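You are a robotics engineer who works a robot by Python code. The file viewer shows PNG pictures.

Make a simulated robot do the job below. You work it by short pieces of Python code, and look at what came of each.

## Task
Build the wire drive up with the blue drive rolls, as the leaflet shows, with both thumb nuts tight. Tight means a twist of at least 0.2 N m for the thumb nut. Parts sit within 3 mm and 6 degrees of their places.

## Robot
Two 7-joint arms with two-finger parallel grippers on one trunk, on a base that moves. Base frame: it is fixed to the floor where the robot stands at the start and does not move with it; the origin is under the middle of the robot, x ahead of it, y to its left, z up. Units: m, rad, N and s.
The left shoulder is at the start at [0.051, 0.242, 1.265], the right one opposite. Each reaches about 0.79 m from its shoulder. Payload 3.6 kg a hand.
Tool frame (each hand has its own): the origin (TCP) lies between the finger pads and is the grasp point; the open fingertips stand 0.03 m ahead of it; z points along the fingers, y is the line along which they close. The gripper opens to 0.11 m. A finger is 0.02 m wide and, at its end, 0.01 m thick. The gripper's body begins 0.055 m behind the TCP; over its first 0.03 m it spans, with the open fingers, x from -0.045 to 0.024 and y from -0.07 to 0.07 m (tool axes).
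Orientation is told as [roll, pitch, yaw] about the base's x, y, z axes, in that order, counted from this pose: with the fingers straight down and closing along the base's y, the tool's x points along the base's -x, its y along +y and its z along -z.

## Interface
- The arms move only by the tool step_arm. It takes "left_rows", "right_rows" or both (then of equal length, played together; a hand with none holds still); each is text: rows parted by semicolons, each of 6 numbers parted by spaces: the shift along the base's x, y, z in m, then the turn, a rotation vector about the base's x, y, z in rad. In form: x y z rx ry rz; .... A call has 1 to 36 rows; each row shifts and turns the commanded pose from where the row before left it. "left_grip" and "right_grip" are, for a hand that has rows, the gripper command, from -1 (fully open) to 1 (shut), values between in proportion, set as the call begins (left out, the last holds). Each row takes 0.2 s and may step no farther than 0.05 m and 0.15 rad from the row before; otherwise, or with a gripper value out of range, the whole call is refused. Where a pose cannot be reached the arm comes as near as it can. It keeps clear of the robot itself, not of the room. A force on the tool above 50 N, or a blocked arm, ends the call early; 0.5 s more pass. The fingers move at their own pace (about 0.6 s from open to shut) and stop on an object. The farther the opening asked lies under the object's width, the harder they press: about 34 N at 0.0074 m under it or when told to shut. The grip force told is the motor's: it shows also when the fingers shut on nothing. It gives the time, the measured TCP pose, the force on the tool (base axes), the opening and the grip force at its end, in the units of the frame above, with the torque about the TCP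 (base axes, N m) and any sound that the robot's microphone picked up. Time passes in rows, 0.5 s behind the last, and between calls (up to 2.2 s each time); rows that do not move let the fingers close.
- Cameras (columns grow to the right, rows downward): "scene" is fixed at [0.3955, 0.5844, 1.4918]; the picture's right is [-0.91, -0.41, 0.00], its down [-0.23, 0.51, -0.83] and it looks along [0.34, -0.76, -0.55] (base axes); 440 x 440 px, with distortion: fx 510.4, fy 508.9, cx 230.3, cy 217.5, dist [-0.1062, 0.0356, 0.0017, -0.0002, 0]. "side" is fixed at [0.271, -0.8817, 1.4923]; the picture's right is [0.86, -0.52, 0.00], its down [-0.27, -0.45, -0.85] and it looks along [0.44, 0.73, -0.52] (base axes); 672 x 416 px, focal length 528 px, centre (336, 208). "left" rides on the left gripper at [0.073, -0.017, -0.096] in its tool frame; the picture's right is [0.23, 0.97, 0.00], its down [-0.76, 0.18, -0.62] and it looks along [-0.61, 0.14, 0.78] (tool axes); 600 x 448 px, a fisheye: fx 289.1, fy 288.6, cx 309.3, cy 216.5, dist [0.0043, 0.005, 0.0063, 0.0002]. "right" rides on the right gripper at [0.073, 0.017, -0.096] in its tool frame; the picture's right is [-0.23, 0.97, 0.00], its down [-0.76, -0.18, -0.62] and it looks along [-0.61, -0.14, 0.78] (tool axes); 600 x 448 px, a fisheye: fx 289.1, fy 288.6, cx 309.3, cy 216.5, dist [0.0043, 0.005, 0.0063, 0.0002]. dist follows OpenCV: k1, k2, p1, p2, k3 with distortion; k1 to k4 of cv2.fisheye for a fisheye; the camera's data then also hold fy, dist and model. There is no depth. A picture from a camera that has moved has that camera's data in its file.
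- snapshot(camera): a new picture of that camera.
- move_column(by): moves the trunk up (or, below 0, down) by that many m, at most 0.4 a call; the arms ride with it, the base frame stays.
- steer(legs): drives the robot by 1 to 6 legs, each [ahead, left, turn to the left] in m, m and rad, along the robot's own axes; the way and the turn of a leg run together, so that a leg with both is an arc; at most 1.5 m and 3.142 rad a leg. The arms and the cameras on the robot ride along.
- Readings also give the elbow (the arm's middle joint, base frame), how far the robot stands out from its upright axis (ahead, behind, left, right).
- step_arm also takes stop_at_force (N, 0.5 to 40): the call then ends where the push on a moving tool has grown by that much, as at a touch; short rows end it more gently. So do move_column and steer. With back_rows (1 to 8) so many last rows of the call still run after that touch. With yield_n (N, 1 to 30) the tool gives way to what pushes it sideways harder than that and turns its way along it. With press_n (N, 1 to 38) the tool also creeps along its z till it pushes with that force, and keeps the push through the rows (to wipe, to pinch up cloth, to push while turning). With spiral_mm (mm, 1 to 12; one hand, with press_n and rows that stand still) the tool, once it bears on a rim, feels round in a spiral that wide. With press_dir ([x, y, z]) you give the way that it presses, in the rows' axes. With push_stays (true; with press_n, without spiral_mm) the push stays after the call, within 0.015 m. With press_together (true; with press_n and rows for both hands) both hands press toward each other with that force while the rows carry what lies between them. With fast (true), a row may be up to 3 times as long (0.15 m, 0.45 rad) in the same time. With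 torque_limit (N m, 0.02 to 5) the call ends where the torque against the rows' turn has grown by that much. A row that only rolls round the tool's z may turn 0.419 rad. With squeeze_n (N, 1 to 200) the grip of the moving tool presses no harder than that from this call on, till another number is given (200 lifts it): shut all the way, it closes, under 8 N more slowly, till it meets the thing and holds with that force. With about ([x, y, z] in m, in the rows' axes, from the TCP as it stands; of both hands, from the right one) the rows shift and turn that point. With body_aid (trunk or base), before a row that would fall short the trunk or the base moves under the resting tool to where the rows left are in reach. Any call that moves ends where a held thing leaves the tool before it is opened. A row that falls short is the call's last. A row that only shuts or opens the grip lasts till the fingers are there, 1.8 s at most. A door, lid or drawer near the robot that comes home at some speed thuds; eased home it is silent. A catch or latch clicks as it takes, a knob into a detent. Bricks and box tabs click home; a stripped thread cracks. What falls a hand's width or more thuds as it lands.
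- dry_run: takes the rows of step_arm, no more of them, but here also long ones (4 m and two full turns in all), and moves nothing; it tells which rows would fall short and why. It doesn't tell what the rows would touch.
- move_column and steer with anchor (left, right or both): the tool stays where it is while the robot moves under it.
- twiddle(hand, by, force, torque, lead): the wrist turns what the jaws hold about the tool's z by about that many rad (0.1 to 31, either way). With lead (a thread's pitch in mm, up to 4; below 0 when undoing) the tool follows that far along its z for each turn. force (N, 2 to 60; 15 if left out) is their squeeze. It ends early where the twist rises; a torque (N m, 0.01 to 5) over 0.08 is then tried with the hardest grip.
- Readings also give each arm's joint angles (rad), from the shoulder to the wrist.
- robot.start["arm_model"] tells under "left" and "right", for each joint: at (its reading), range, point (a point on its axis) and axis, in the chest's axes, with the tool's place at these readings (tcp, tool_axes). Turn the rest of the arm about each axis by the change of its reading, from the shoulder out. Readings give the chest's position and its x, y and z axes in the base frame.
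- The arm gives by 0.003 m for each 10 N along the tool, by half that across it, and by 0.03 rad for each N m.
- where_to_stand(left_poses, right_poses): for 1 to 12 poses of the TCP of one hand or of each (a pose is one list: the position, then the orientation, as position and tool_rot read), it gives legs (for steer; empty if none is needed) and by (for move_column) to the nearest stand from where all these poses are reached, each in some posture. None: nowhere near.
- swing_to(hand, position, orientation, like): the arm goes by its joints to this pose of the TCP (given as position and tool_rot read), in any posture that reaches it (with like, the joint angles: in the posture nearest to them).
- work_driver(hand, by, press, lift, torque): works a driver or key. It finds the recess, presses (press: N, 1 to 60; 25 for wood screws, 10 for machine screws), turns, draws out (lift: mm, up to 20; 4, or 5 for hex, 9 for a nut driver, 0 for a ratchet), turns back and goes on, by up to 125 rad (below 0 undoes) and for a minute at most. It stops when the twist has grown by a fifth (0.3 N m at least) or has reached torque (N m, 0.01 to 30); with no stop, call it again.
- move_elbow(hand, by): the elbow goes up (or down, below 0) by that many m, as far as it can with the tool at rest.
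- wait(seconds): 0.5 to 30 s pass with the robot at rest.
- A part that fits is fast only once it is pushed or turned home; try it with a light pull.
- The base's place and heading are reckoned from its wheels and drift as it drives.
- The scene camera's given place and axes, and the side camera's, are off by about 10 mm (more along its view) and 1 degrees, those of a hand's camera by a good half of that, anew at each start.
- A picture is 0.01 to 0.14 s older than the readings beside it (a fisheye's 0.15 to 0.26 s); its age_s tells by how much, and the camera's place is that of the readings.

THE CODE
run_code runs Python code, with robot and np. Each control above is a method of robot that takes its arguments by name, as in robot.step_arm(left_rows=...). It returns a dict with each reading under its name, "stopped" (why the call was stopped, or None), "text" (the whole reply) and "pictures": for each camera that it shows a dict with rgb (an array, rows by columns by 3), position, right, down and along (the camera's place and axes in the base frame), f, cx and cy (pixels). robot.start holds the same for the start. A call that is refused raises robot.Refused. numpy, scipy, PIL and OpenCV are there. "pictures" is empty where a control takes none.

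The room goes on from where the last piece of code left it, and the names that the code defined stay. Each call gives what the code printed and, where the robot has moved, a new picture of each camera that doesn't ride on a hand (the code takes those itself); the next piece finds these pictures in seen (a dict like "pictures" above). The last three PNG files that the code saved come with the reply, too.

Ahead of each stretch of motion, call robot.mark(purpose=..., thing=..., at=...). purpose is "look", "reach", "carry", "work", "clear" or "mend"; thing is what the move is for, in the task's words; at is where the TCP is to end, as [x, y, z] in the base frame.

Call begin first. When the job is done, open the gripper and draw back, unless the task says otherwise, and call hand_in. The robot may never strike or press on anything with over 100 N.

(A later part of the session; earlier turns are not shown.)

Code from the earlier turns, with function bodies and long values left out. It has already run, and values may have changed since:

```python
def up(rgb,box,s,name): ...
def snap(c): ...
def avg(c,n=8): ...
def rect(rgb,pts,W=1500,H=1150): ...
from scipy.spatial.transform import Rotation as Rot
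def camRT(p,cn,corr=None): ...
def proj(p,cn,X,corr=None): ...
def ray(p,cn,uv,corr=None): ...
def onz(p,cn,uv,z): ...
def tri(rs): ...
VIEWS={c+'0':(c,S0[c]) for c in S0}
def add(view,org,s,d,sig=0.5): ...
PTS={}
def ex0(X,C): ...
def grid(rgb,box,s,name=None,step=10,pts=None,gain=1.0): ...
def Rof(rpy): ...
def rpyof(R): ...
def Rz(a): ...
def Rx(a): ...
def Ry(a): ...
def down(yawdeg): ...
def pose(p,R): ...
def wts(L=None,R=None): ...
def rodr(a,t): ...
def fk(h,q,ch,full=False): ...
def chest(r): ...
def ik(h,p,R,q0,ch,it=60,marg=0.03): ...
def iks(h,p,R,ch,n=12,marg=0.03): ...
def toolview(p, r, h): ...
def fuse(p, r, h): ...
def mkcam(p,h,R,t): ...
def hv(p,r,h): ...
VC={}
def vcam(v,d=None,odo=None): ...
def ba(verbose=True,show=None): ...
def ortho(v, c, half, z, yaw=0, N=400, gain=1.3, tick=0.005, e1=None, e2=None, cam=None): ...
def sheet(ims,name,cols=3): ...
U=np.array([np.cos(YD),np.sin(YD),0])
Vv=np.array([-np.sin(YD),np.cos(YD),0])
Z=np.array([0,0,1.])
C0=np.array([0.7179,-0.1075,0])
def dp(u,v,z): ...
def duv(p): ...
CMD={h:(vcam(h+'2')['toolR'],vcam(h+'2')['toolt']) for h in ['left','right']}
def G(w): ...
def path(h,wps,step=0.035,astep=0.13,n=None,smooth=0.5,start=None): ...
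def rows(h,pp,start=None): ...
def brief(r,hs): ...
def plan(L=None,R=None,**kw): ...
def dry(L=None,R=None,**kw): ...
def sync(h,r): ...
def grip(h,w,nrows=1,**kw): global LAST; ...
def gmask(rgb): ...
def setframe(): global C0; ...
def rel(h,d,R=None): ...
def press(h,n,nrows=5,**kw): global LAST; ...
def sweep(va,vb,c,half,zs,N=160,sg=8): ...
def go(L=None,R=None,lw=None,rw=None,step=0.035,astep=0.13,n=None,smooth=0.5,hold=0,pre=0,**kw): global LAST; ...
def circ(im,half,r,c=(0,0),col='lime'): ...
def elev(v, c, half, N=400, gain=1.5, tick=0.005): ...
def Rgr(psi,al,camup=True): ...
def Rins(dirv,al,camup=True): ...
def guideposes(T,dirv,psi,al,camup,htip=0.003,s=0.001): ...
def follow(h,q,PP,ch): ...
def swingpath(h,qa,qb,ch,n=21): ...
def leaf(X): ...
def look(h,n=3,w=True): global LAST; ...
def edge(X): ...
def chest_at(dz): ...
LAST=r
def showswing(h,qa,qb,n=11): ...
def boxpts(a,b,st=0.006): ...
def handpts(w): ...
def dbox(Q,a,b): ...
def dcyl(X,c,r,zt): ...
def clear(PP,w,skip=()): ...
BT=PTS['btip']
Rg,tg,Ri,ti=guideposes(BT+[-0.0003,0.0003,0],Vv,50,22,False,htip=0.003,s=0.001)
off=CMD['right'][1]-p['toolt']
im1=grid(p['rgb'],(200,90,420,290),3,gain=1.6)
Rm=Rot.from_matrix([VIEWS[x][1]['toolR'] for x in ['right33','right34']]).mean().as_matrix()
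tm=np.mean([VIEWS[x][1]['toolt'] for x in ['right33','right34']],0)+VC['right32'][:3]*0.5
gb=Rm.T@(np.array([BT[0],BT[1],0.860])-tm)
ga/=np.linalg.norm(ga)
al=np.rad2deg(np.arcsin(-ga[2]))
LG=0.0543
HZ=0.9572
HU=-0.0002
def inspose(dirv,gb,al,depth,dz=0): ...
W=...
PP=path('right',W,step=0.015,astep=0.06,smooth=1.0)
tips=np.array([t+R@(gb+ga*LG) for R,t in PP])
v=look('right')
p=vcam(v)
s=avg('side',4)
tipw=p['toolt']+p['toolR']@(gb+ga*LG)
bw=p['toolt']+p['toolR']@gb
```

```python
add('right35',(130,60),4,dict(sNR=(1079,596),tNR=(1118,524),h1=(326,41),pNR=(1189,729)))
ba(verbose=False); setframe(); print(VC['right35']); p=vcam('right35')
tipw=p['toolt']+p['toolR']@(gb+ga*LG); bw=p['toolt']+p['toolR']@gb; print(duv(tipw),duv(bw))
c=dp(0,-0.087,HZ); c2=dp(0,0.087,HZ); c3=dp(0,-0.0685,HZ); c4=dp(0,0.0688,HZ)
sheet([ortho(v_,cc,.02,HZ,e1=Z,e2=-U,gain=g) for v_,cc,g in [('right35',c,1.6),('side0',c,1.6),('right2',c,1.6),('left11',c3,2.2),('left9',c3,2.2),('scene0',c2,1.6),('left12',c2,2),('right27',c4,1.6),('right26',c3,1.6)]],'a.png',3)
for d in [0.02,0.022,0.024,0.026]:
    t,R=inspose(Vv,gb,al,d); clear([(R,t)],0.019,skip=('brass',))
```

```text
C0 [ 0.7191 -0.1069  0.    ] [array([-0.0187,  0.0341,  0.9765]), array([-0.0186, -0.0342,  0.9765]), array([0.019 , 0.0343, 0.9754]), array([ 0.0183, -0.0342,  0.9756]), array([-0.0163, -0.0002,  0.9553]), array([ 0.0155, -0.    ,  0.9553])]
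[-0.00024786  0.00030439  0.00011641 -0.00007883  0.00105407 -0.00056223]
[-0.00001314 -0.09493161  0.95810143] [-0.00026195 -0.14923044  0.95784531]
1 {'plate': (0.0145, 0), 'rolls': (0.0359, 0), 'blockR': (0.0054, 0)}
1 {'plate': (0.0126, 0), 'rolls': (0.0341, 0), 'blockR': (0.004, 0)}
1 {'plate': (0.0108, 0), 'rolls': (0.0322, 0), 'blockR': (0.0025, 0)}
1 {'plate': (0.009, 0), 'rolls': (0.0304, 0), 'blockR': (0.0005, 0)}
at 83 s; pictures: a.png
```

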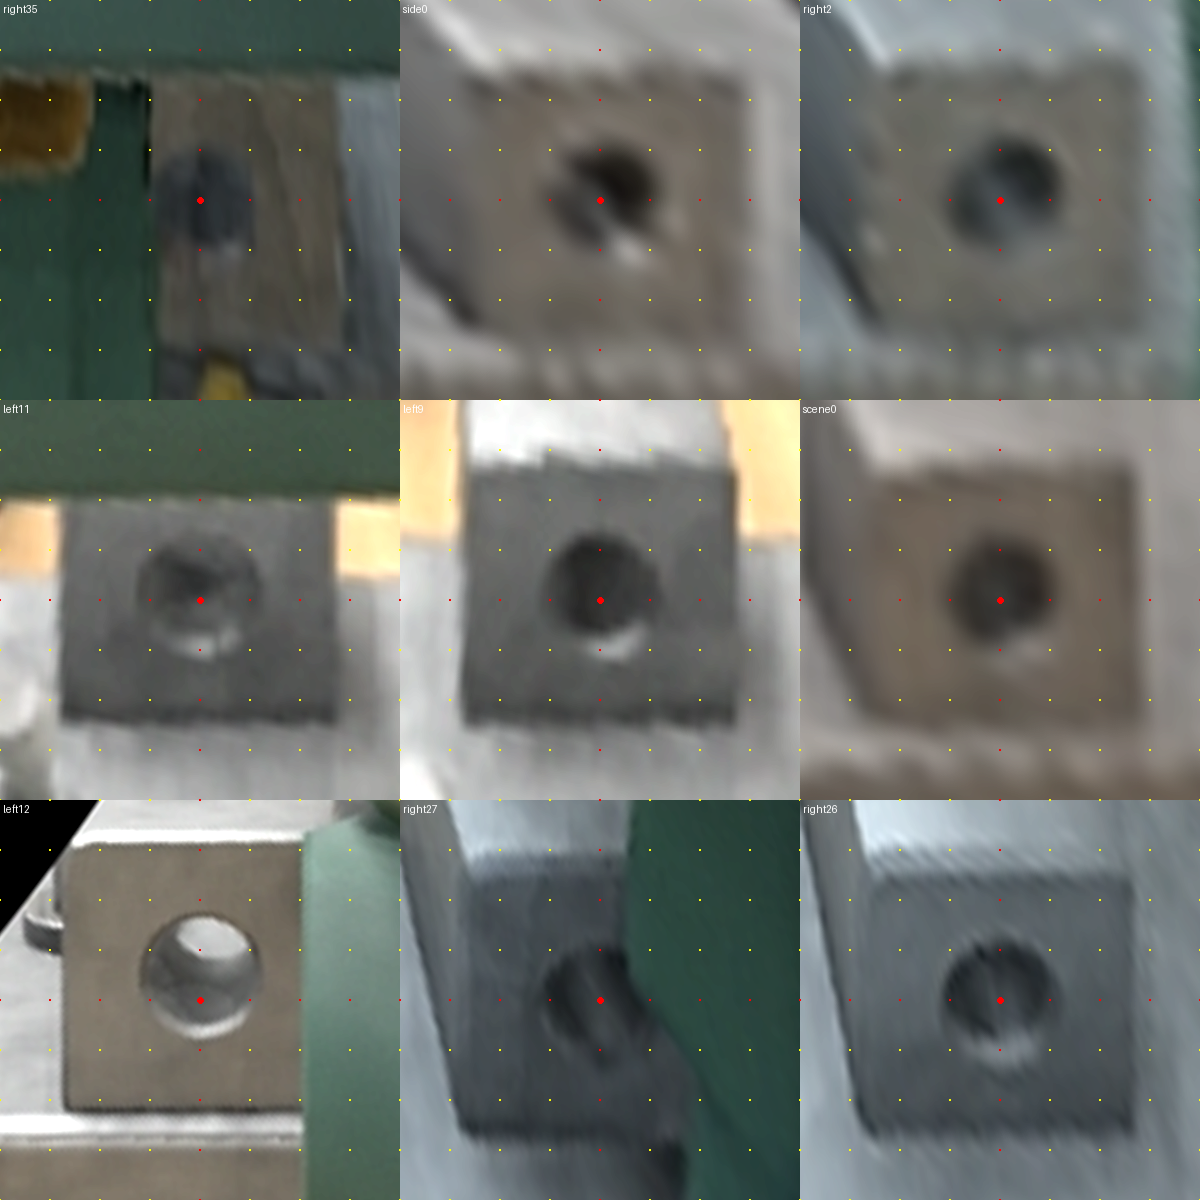

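```python
t=CMD['right'][1]+[0,0,-0.0006]
r=go(R=[(t+0.005*Vv,None),(t+0.031*Vv,None)],step=0.005,smooth=0,stop_at_force=7)
v=look('right'); p=vcam(v)
tipw=p['toolt']+p['toolR']@(gb+ga*LG); bw=p['toolt']+p['toolR']@gb; print(duv(tipw),duv(bw),LAST['right_mean force'],LAST['right_wrist_torque'])
grid(p['rgb'],(180,100,460,310),4,'a.png',gain=1.4,pts=[proj(p,'right',[bw,tipw])])
```

```text
right pos [ 0.7295 -0.2176  0.982 ] rot [ 0.1 21.4 95.1] err mm [  1.8 -14.3   2.3] mrad [ 8.  2. -4.] F [-1.6, 0.4, 2.0] T [0.08, 0.05, 0.03] w 0.0187 ff 29.2 
   q [1.681, 0.257, -2.166, 1.487, 2.059, -1.621, 0.227] elbow [0.6435, -0.3795, 1.3143]
t 84.6 stopped stopped in row 6 (right hand): the force on the tool changed by as much as was asked; the commanded pose now lies on the row's line, as far along as the tool got {'stopped in row 6 (right hand)': "the force on the tool changed by as much as was asked; the commanded pose now lies on the row's line, as far along as the tool got"}
right36 fused [ 0.7297 -0.2176  0.9815] minus cmd [ 0.  -0.1 -0. ]
[ 0.00047781 -0.07831042  0.95862033] [ 0.00033305 -0.13260905  0.95826383] [-1.99, -0.18, 1.15] [0.03, 0.05, 0.06]
at 85 s; pictures: scene, side, a.png
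```

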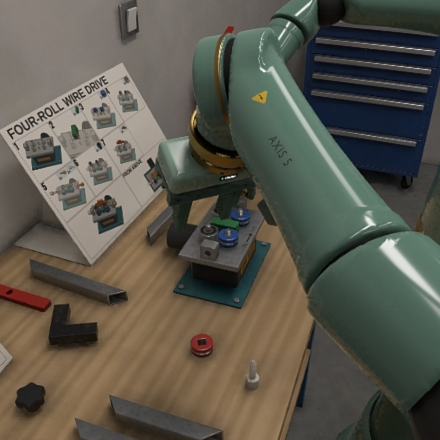

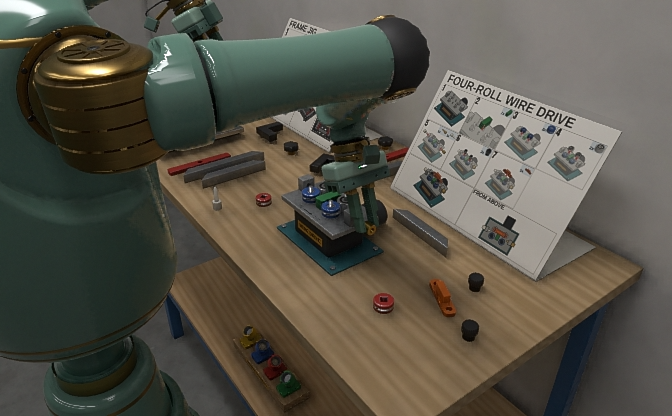

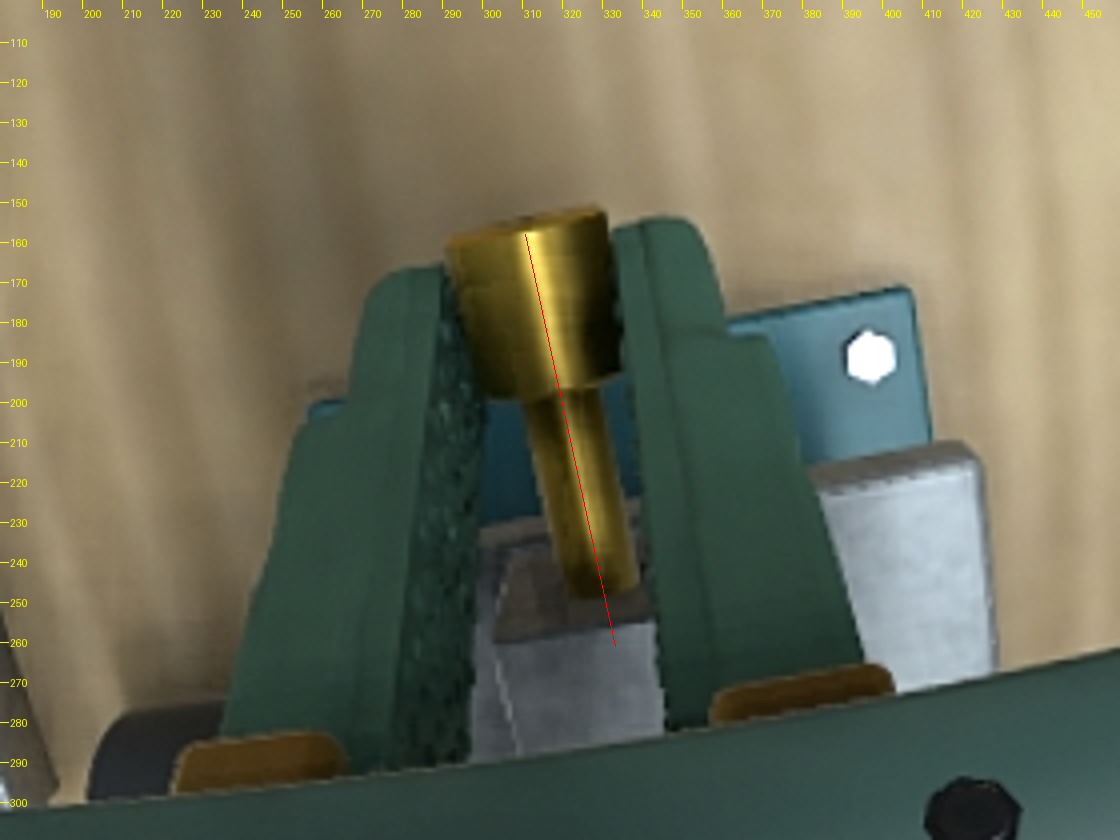

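```python
robot.mark(purpose='work',thing='brass outlet guide',at=inspose(Vv,gb,al,0.023)[0].tolist())
t=CMD['right'][1]-0.0004*U+[0,0,0.0003]
r=go(R=[(t+0.001*Vv,None),(t+0.0142*Vv,None)],step=0.003,smooth=0,stop_at_force=14)
v=look('right'); p=vcam(v)
tipw=p['toolt']+p['toolR']@(gb+ga*LG); bw=p['toolt']+p['toolR']@gb; print(duv(tipw),duv(bw),LAST['right_mean force'],LAST['right_wrist_torque'])
grid(p['rgb'],(180,100,460,310),4,'a.png',gain=1.4,pts=[proj(p,'right',[bw,tipw])])
```

```text
right pos [ 0.7283 -0.2047  0.9819] rot [-0.1 21.5 95. ] err mm [ 0.3 -1.2  0. ] mrad [-2. -2. -1.] F [0.0, -0.6, 1.6] T [-0.02, 0.03, 0.0] w 0.0187 ff 29.2 
   q [1.676, 0.218, -2.161, 1.461, 2.077, -1.632, 0.241] elbow [0.6455, -0.3711, 1.3113]
t 86.7 stopped None {}
right37 fused [ 0.7283 -0.2043  0.9817] minus cmd [ 0.3 -0.9 -0.2]
[ 0.00035899 -0.06496072  0.95876779] [ 0.00009664 -0.11925897  0.95841998] [0.18, -0.65, 1.02] [0.01, 0.03, -0.01]
at 87 s; pictures: scene, side, a.png
```

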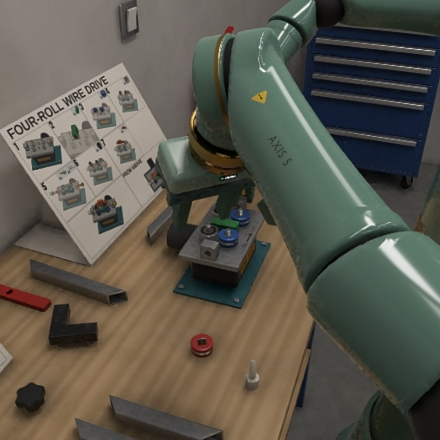

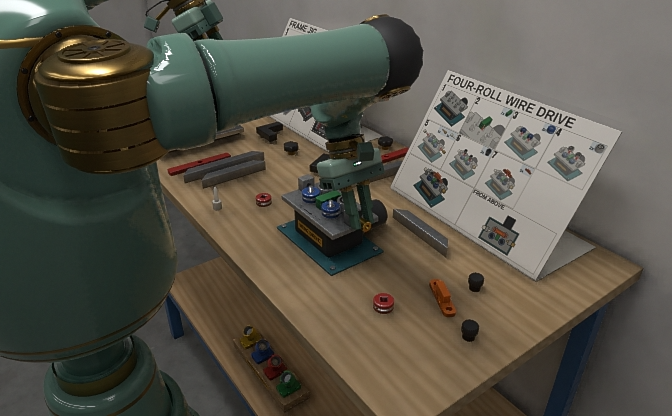

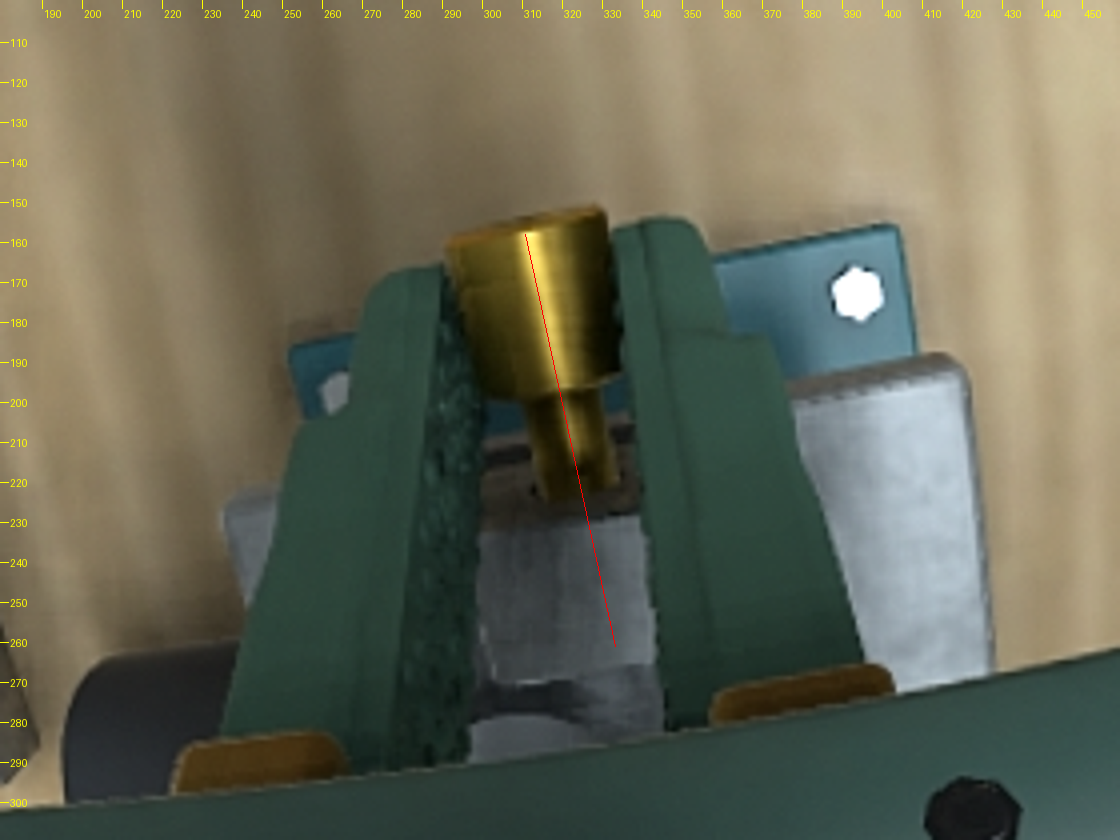

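```python
bv=duv(bw)[1]
Rv=down(95.25); err=p['toolt']-CMD['right'][1]
tv=dp(0.0002,bv+0.0045,0.9582+0.022)
PP=path('right',[(tv,Rv)],step=0.004,astep=0.05); clear(PP,0.028,skip=('brass',)); clear([(Rv,tv+0.0145*Vv)],0.019,skip=('brass',))
r=go(R=[(tv,Rv)],rw=0.028,pre=1,step=0.008,astep=0.12)
v=look('right'); im1=grid(VIEWS[v][1]['rgb'],(210,110,430,300),3,gain=1.5)
s=avg('side',4); im2=grid(s['rgb'],(325,190,391,247),10,gain=1.5)
sheet([im1,im2],'a.png',2)
```

```text
9 {'plate': (0.0117, 0), 'rolls': (0.0345, 0), 'blockR': (0.0036, 0)}
1 {'plate': (0.0063, 0), 'rolls': (0.0373, 0), 'blockR': (0.0023, 0)}
right pos [ 0.7296 -0.2201  0.9801] rot [-0.1  0.6 95.1] err mm [-0.2  1.1 -0.1] mrad [-11.  -2.  -3.] F [-0.4, -0.3, -0.6] T [-0.02, 0.0, 0.01] w 0.0278 ff 0.2 
   q [1.609, 0.529, -2.007, 1.641, 1.892, -1.34, 0.026] elbow [0.6337, -0.4609, 1.2962]
t 89.2 stopped None {}
right38 fused [ 0.7303 -0.2211  0.9803] minus cmd [0.5 0.1 0.1]
at 90 s; pictures: scene, side, a.png
```

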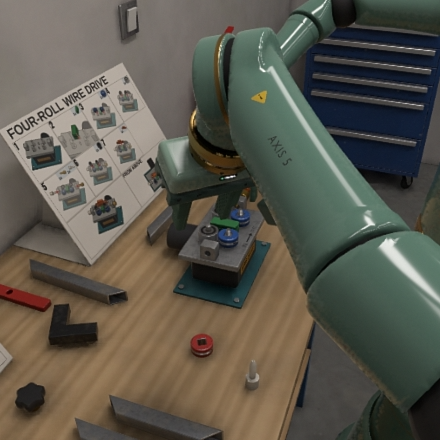

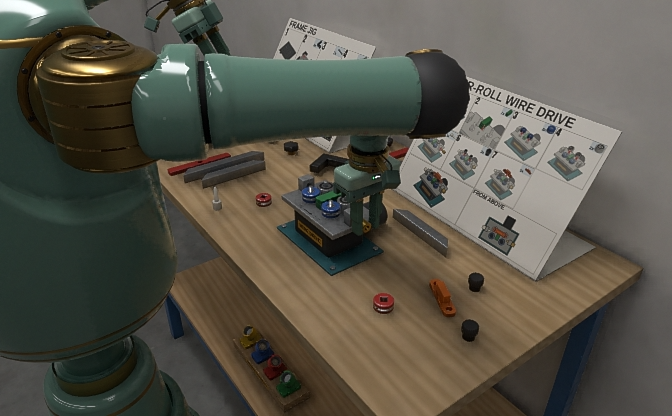

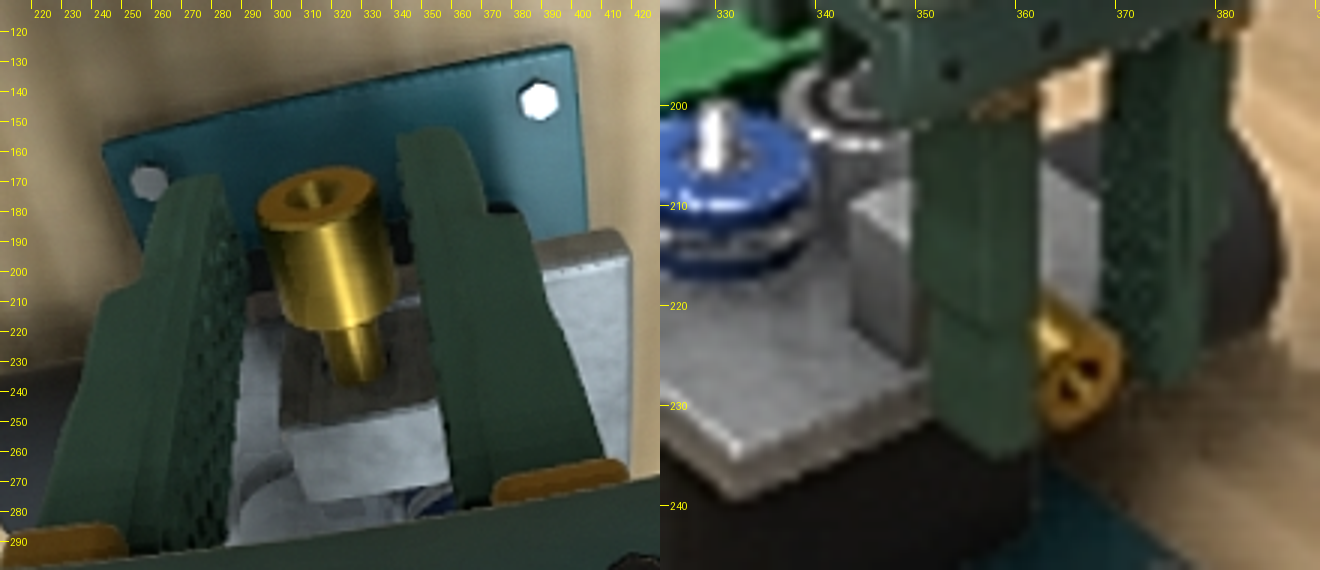

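```python
p=vcam(v); t0_,d=ray(p,'right',(210+313/3-.5,110+197/3-.5)); k=(bv-(t0_-C0)@Vv)/(d@Vv); print('base centre',duv(t0_+k*d))
r=grip('right',0.010)
t=CMD['right'][1].copy()
r=go(R=[(t+0.018*Vv,None)],step=0.003,smooth=0,stop_at_force=14)
v=look('right'); p=vcam(v); print(duv(p['toolt']),LAST['right_mean force'])
im1=grid(VIEWS[v][1]['rgb'],(210,110,430,300),4,'a.png',gain=1.5)
```

```text
base centre [ 0.00093941 -0.11925897  0.95510506]
right pos [ 0.7301 -0.2204  0.9798] rot [-0.1  0.5 95.1] err mm [ 0.3  0.8 -0.4] mrad [-8. -3. -3.] F [0.4, 0.0, 3.0] T [0.11, 0.01, 0.01] w 0.0187 ff 31.2 
   q [1.609, 0.531, -2.005, 1.641, 1.89, -1.339, 0.024] elbow [0.6315, -0.4649, 1.2977]
t 91.0 stopped None {'left_mean force': [-0.06, -0.09, 0.05], 'right_mean force': [0.08, -0.12, 1.17]}
right pos [ 0.7282 -0.2076  0.9804] rot [-0.2  1.3 95. ] err mm [ 0.  -4.4  0.2] mrad [-22.  -5.  -4.] F [0.6, -11.4, 8.8] T [-0.24, -0.02, 0.01] w 0.0187 ff 31.2 
   q [1.609, 0.48, -2.004, 1.614, 1.906, -1.36, 0.052] elbow [0.634, -0.4454, 1.2925]
t 93.0 stopped None {}
right39 fused [ 0.7283 -0.2087  0.98  ] minus cmd [ 0.2 -5.4 -0.2]
[-0.00014212 -0.10219134  0.9800183 ] [0.09, -11.66, 7.72]
at 93 s; pictures: scene, side, a.png
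```

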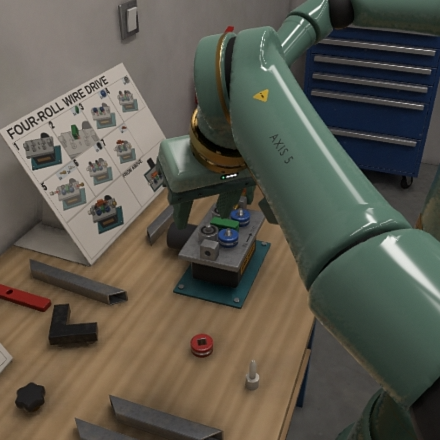

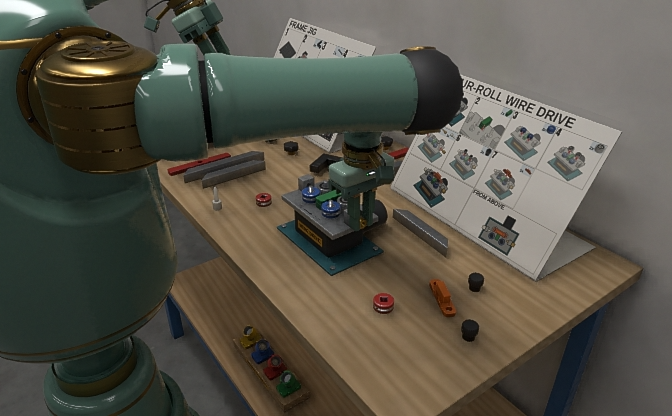

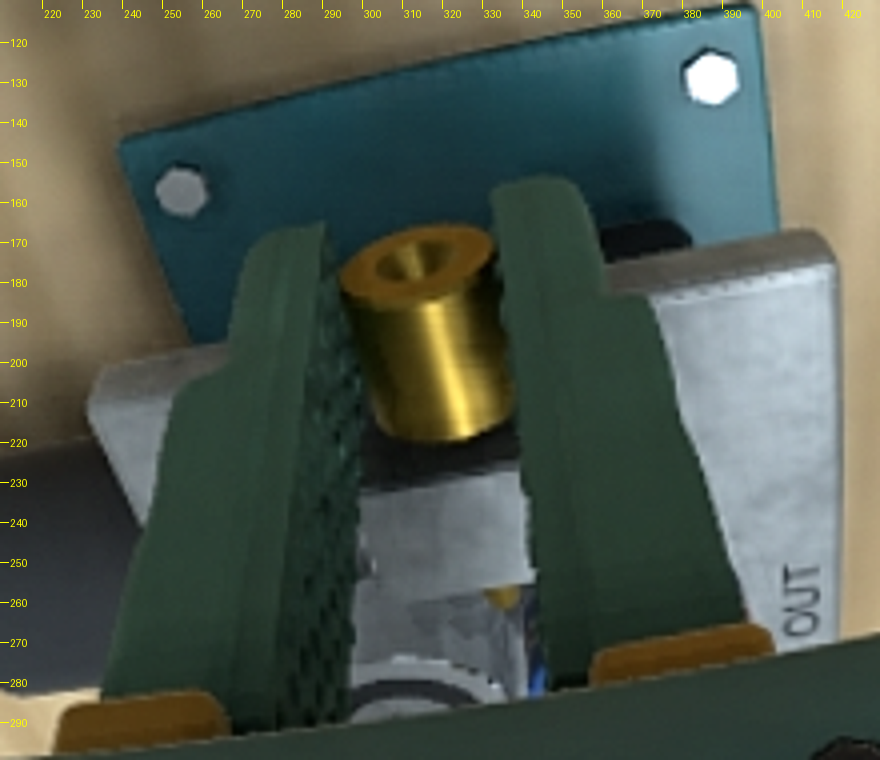

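```python
t=CMD['right'][1].copy()
r=go(R=[(t+[0,0,0.0017],None),(t+[0,0,0.002]+0.003*Vv,None)],n=4,smooth=0,hold=2)
v=look('right',w=False); p=vcam(v); print(duv(p['toolt']),r['text'][-200:])
im1=grid(VIEWS[v][1]['rgb'],(210,110,430,300),4,'a.png',gain=1.5)
s=avg('side',4); im2=grid(s['rgb'],(325,190,391,247),10,'b.png',gain=1.5)
```

```text
right pos [ 0.7283 -0.2072  0.9807] rot [ 0.   1.8 95.1] err mm [ 0.4 -7.  -1.5] mrad [-32.  -3.  -3.] F [0.5, -16.1, 2.2] T [-0.51, -0.02, 0.06] w 0.0187 ff 31.5 
   q [1.613, 0.471, -2.007, 1.611, 1.911, -1.368, 0.063] elbow [0.6385, -0.4441, 1.2972]
t 94.7 stopped None {'left_mean force': [-0.48, -0.18, 0.02], 'right_mean force': [0.41, -16.2, 2.57]}
right40 fused [ 0.7286 -0.2071  0.9803] minus cmd [ 0.7 -6.9 -1.9]
[ 0.00027497 -0.10067053  0.98028864]  [0.2458, -0.1522, 0.174]
stands out: [0.521, 0.301, 0.59, 0.437]
chest position: [0.2697, -0.1484, 1.3136]
chest axes: [[0.9827, 0.1759, -0.0578], [-0.1761, 0.9844, 0.0017], [0.0572, 0.0085, 0.9983]]
at 95 s; pictures: scene, side, a.png, b.png
```

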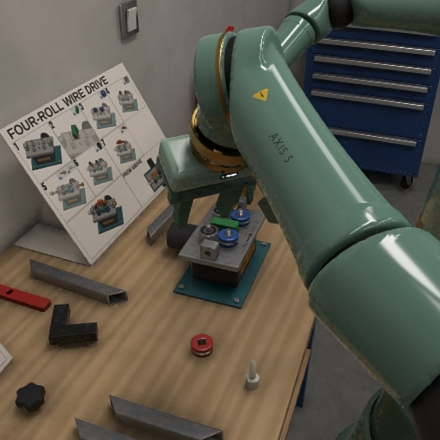

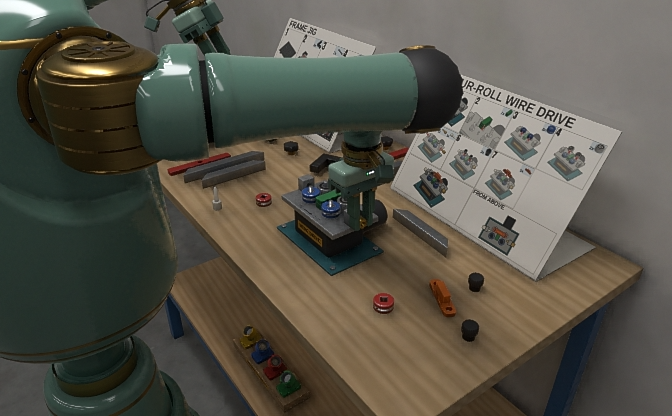

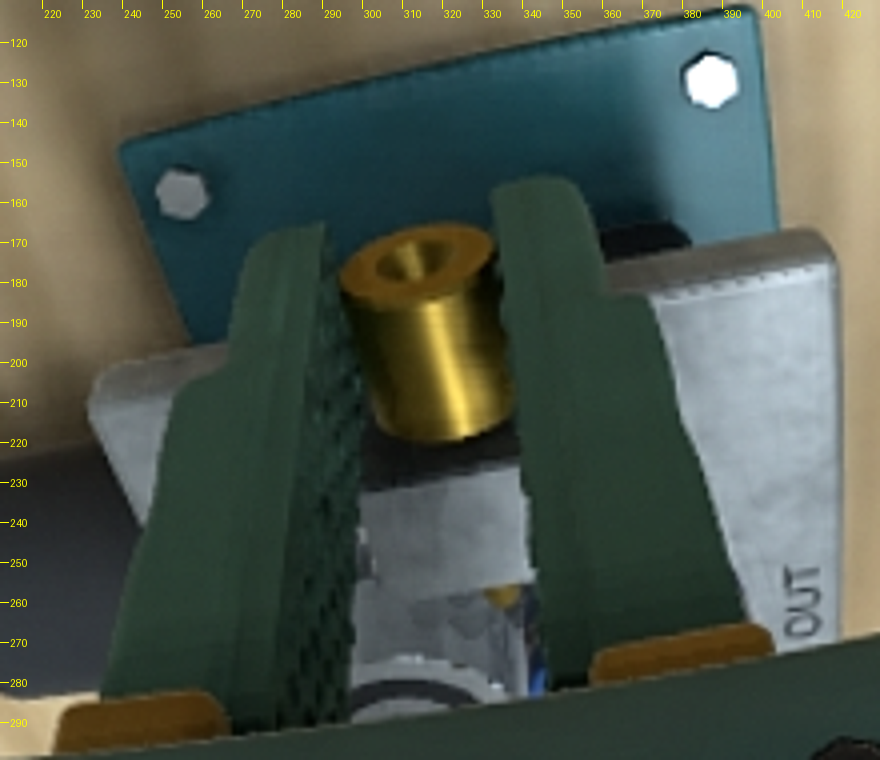

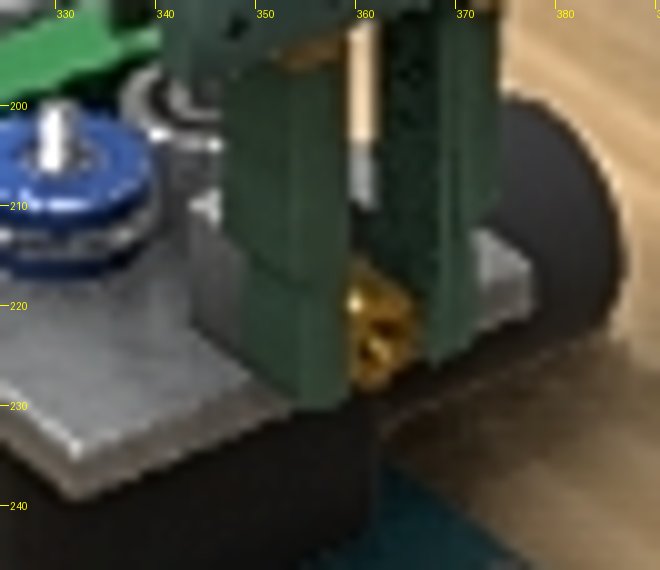

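```python
add('right40',(210,110),4,dict(sNR=(712,80),sFR=(181,193),tNR=(750,3),tFR=(118,146),pNR=(838,268),pFR=(87,415)))
add('right38',(210,110),3,dict(sNR=(539,101),sFR=(149,182),tNR=(570,44),tFR=(102,147),kR4=(279,428),kR3=(308,503)))
add('side0',(200,160),6,dict())
ba(verbose=False); setframe(); print(VC['right40'],VC['right38']); p=vcam('right40')
def ring(v_,r_,z_=0.9573,u_=0): a=np.linspace(0,2*np.pi,60); return np.array([dp(u_+r_*np.cos(x),v_,z_+r_*np.sin(x)) for x in a])
blk=lambda vv:[dp(-.0135,vv,.944),dp(-.0135,vv,.971),dp(.0135,vv,.971),dp(.0135,vv,.944)]
grid(p['rgb'],(270,150,370,280),8,'a.png',gain=1.8,pts=[proj(p,'right',ring(-0.087,0.01)),proj(p,'right',ring(-0.1055,0.01)),proj(p,'right',blk(-0.087)),proj(p,'right',dp(0,-0.087+0.0358,0.9573))])
```

```text
C0 [ 0.7191 -0.1067  0.    ] [array([-0.0187,  0.034 ,  0.9767]), array([-0.0185, -0.0341,  0.9767]), array([0.0189, 0.0342, 0.9756]), array([ 0.0183, -0.0341,  0.9758]), array([-0.0163, -0.0002,  0.9555]), array([ 0.0155, -0.    ,  0.9555])]
[-0.00024665 -0.00077671 -0.00059832  0.00028372  0.00032531 -0.00010581] [-0.00082226 -0.00054749 -0.00044412 -0.00121688 -0.00023054  0.00037298]
at 95 s; pictures: a.png
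```

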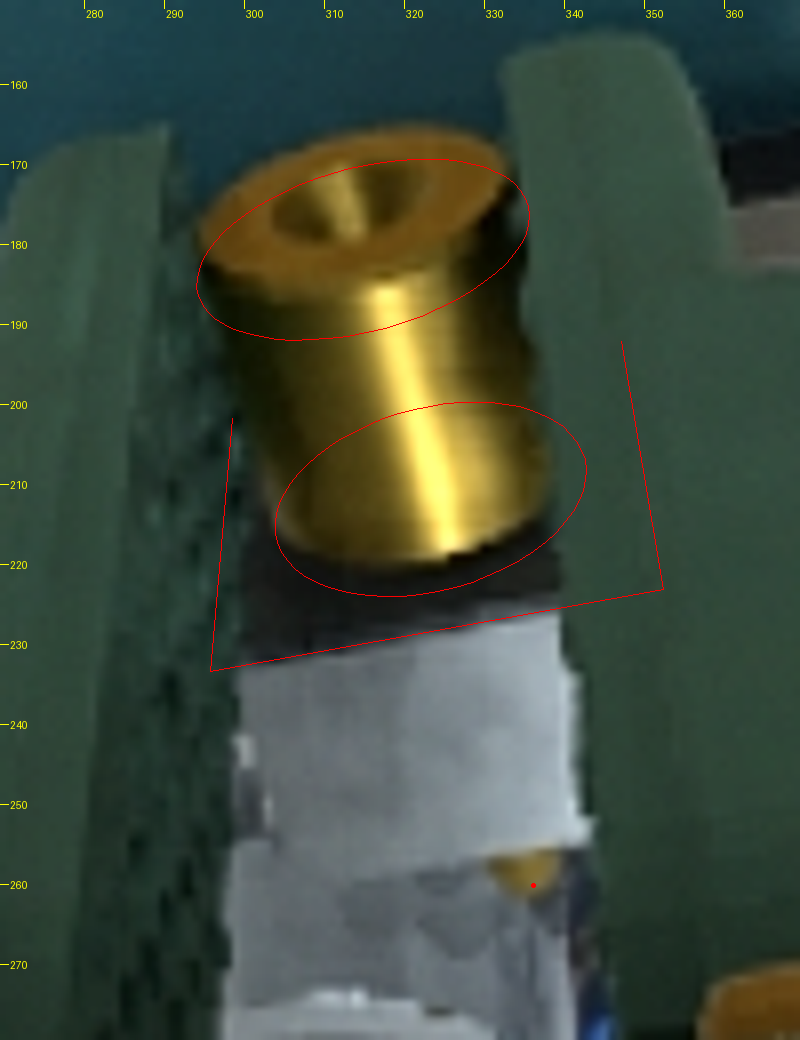

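```python
t=CMD['right'][1].copy()
r=go(R=[(t+[0,0,0.0012]+0.004*Vv,None)],n=3,smooth=0,hold=2)
v1=look('right',w=False); print([l for l in r['text'].split('\n') if 'sound' in l or 'heard' in l])
pm=VIEWS[v1][1]['toolt']; print(duv(pm))
# ease off and pull lightly
tp=dp(0.0002,-0.1022-0.0022,CMD['right'][1][2]-0.0005)
r=go(R=[(tp,None)],n=4,smooth=0,hold=3)
v2=look('right',w=False); print(duv(VIEWS[v2][1]['toolt']))
sheet([grid(VIEWS[x][1]['rgb'],(270,150,370,280),6,gain=1.8) for x in (v1,v2)],'a.png',2)
```

```text
right pos [ 0.7296 -0.2063  0.9817] rot [-0.1  2.1 95. ] err mm [  2.1 -10.   -1.7] mrad [-36.  -4.  -4.] F [1.2, -22.1, 2.5] T [-0.53, -0.07, 0.03] w 0.0187 ff 31.1 
   q [1.613, 0.463, -2.007, 1.606, 1.915, -1.374, 0.066] elbow [0.6345, -0.4426, 1.2963]
t 95.8 stopped None {'left_mean force': [0.6, -0.44, -0.18], 'right_mean force': [0.61, -22.19, 2.9]}
right41 fused [ 0.7292 -0.2065  0.9808] minus cmd [  1.7 -10.2  -2.6]
[]
[ 0.0009221  -0.10025676  0.98079677]
right pos [ 0.729  -0.2114  0.9812] rot [-0.1  0.6 95. ] err mm [ 0.1 -0.7 -1.7] mrad [-10.  -2.  -4.] F [-0.2, 0.2, -1.0] T [-0.03, 0.0, -0.02] w 0.0187 ff 31.3 
   q [1.606, 0.501, -1.998, 1.625, 1.901, -1.351, 0.04] elbow [0.6374, -0.4519, 1.2927]
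t 97.5 stopped None {'left_mean force': [0.21, -0.08, -0.37], 'right_mean force': [-0.08, -0.22, -0.68]}
right42 fused [ 0.7298 -0.2105  0.9805] minus cmd [ 1.   0.1 -2.4]
[ 0.00117817 -0.1043419   0.98048636]
at 97 s; pictures: scene, side, a.png
```

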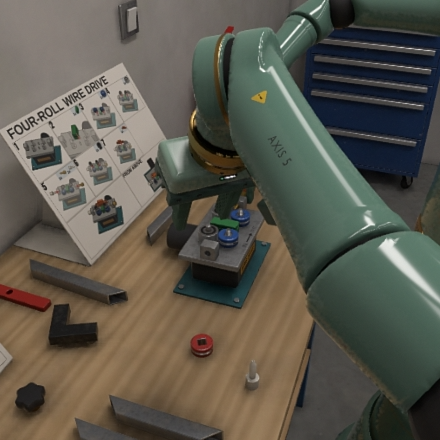

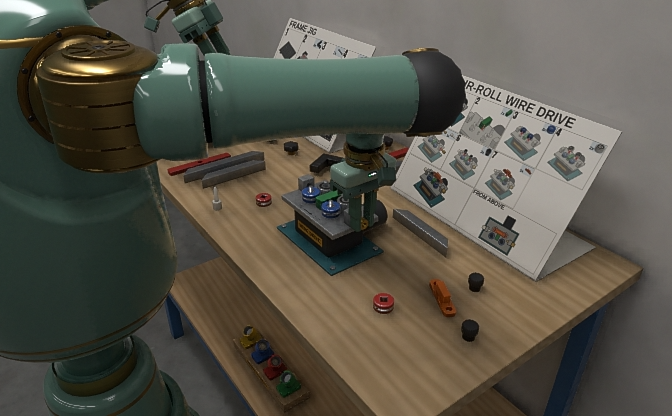

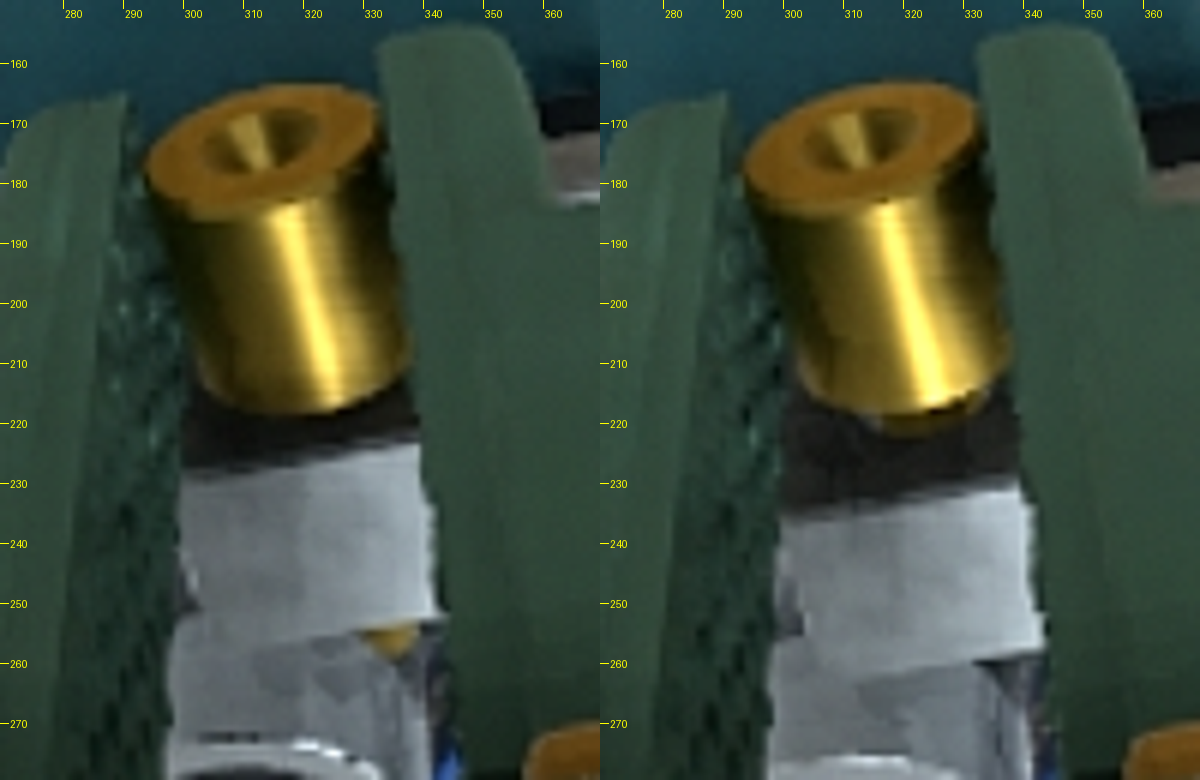

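```python
robot.mark(purpose='work',thing='brass outlet guide',at=dp(0.0005,-0.1005,0.981).tolist())
t=CMD['right'][1]-0.0004*U+[0,0,0.0003]; Rl=Rot.from_rotvec(-0.026*U).as_matrix()@CMD['right'][0]
r=go(R=[(t-0.010*Vv,Rl),(t-0.035*Vv,None)],step=0.012,smooth=0)
v1=look('right',w=False)
r=go(R=[(t+0.008*Vv,None)],step=0.004,smooth=0,stop_at_force=5)
v2=look('right'); print(duv(VIEWS[v2][1]['toolt']),LAST['right_mean force'])
sheet([grid(VIEWS[x][1]['rgb'],(270,150,370,280),6,gain=1.8) for x in (v1,v2)],'a.png',2)
```

```text
right pos [ 0.7319 -0.2466  0.9813] rot [ 0.1  1.8 95. ] err mm [ 0.2 -1.  -1.9] mrad [-5.  2. -4.] F [-0.5, -0.3, -0.8] T [-0.03, 0.03, 0.04] w 0.0187 ff 31.5 
   q [1.616, 0.588, -2.011, 1.665, 1.89, -1.367, 0.003] elbow [0.627, -0.4764, 1.2971]
t 98.6 stopped None {}
right43 fused [ 0.7321 -0.2461  0.981 ] minus cmd [ 0.4 -0.5 -2.2]
right pos [ 0.728  -0.2058  0.9817] rot [ 0.1  2.1 95.1] err mm [ 0.3 -3.  -1.5] mrad [-11.   1.  -3.] F [0.1, -4.2, -0.3] T [-0.1, 0.01, 0.07] w 0.0187 ff 31.7 
   q [1.616, 0.466, -2.016, 1.607, 1.916, -1.367, 0.063] elbow [0.6372, -0.4451, 1.2974]
t 101.8 stopped stopped in row 12 (right hand): the force on the tool changed by as much as was asked; the commanded pose now lies on the row's line, as far along as the tool got {'stopped in row 12 (right hand)': "the force on the tool changed by as much as was asked; the commanded pose now lies on the row's line, as far along as the tool got"}
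right44 fused [ 0.7284 -0.2064  0.9817] minus cmd [-0.  -0.1 -0. ]
[ 0.00015103 -0.10013296  0.98169142] [-0.33, -3.21, -0.54]
at 102 s; pictures: scene, side, a.png
```

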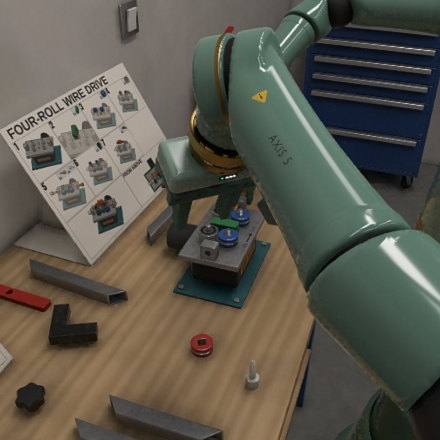

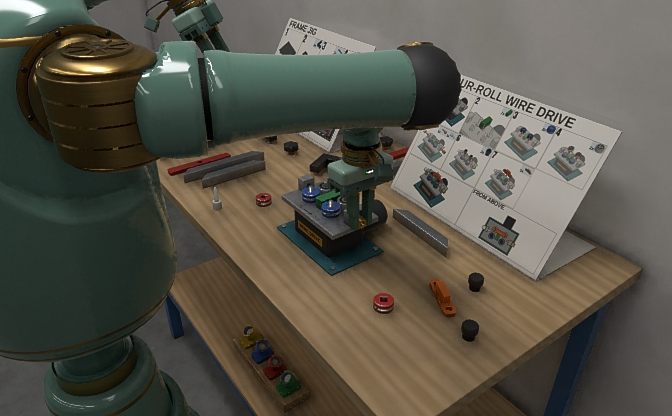

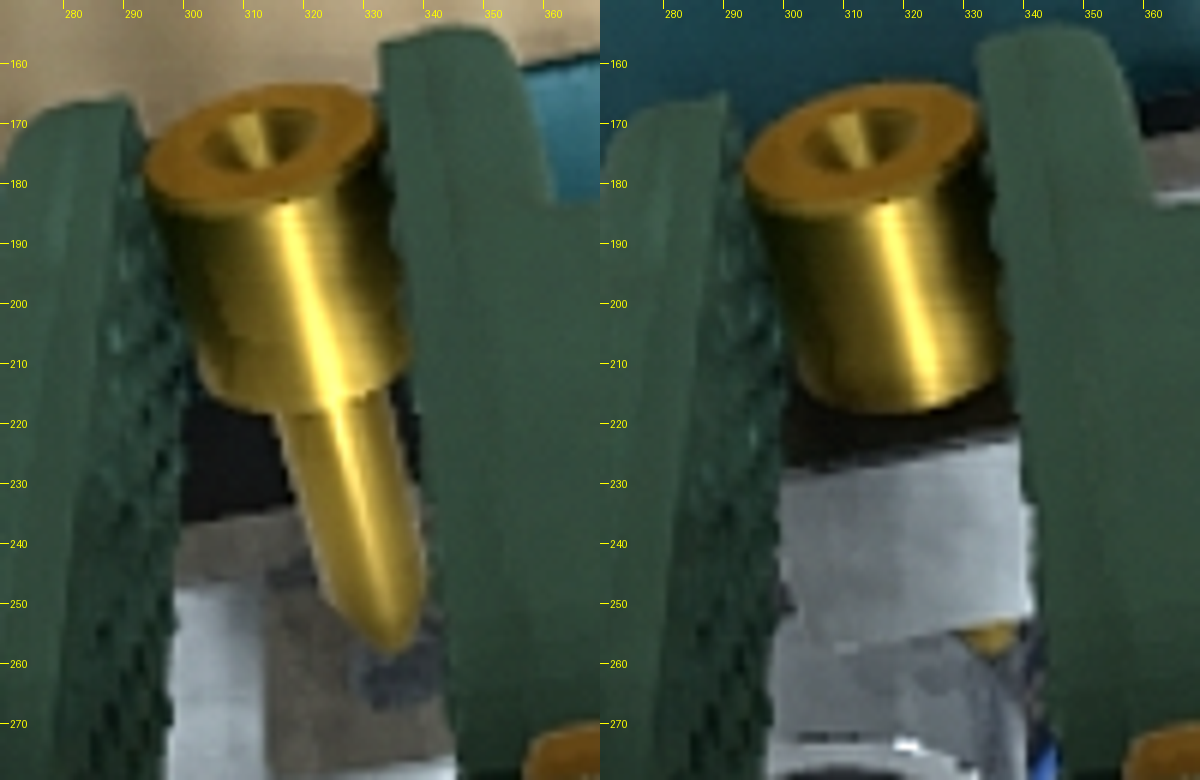

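```python
t=CMD['right'][1].copy()
r=go(R=[(t+0.009*Vv,None)],n=3,smooth=0,hold=2); print(duv(np.array(r['right_position'])),r['text'].count('click'))
r=go(R=[(t-0.003*Vv,None)],n=4,smooth=0,hold=3); print(duv(np.array(r['right_position'])))
v2=look('right',w=False)
sheet([grid(VIEWS[x][1]['rgb'],(270,150,370,280),6,gain=1.8) for x in ('right44',v2)],'a.png',2)
```

```text
right pos [ 0.7278 -0.2065  0.9815] rot [ 0.1  3.  95.1] err mm [ 0.2 -9.1 -0.2] mrad [-16.  -1.   1.] F [0.5, -21.4, 4.5] T [-0.39, -0.06, 0.07] w 0.0187 ff 31.3 
   q [1.618, 0.445, -2.021, 1.595, 1.923, -1.384, 0.075] elbow [0.6385, -0.4367, 1.2964]
t 103.4 stopped None {'left_mean force': [-0.25, -0.57, -0.03], 'right_mean force': [1.06, -20.32, 4.18]}
[-0.00049236 -0.10013167  0.9815    ] 0
right pos [ 0.7284 -0.2096  0.9814] rot [-0.2  2.  95.5] err mm [-0.3 -0.2 -0.3] mrad [ 2. -6.  9.] F [1.3, -0.3, -0.7] T [-0.04, -0.02, -0.01] w 0.0187 ff 31.5 
   q [1.614, 0.478, -2.014, 1.62, 1.904, -1.363, 0.058] elbow [0.6368, -0.4488, 1.2973]
t 105.6 stopped None {'left_mean force': [0.15, -0.07, -0.15], 'right_mean force': [0.94, 0.65, -1.15]}
[-0.00017853 -0.10327357  0.9814    ]
right45 fused [ 0.7284 -0.2098  0.9814] minus cmd [-0.3 -0.4 -0.3]
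at 106 s; pictures: scene, side, a.png
```

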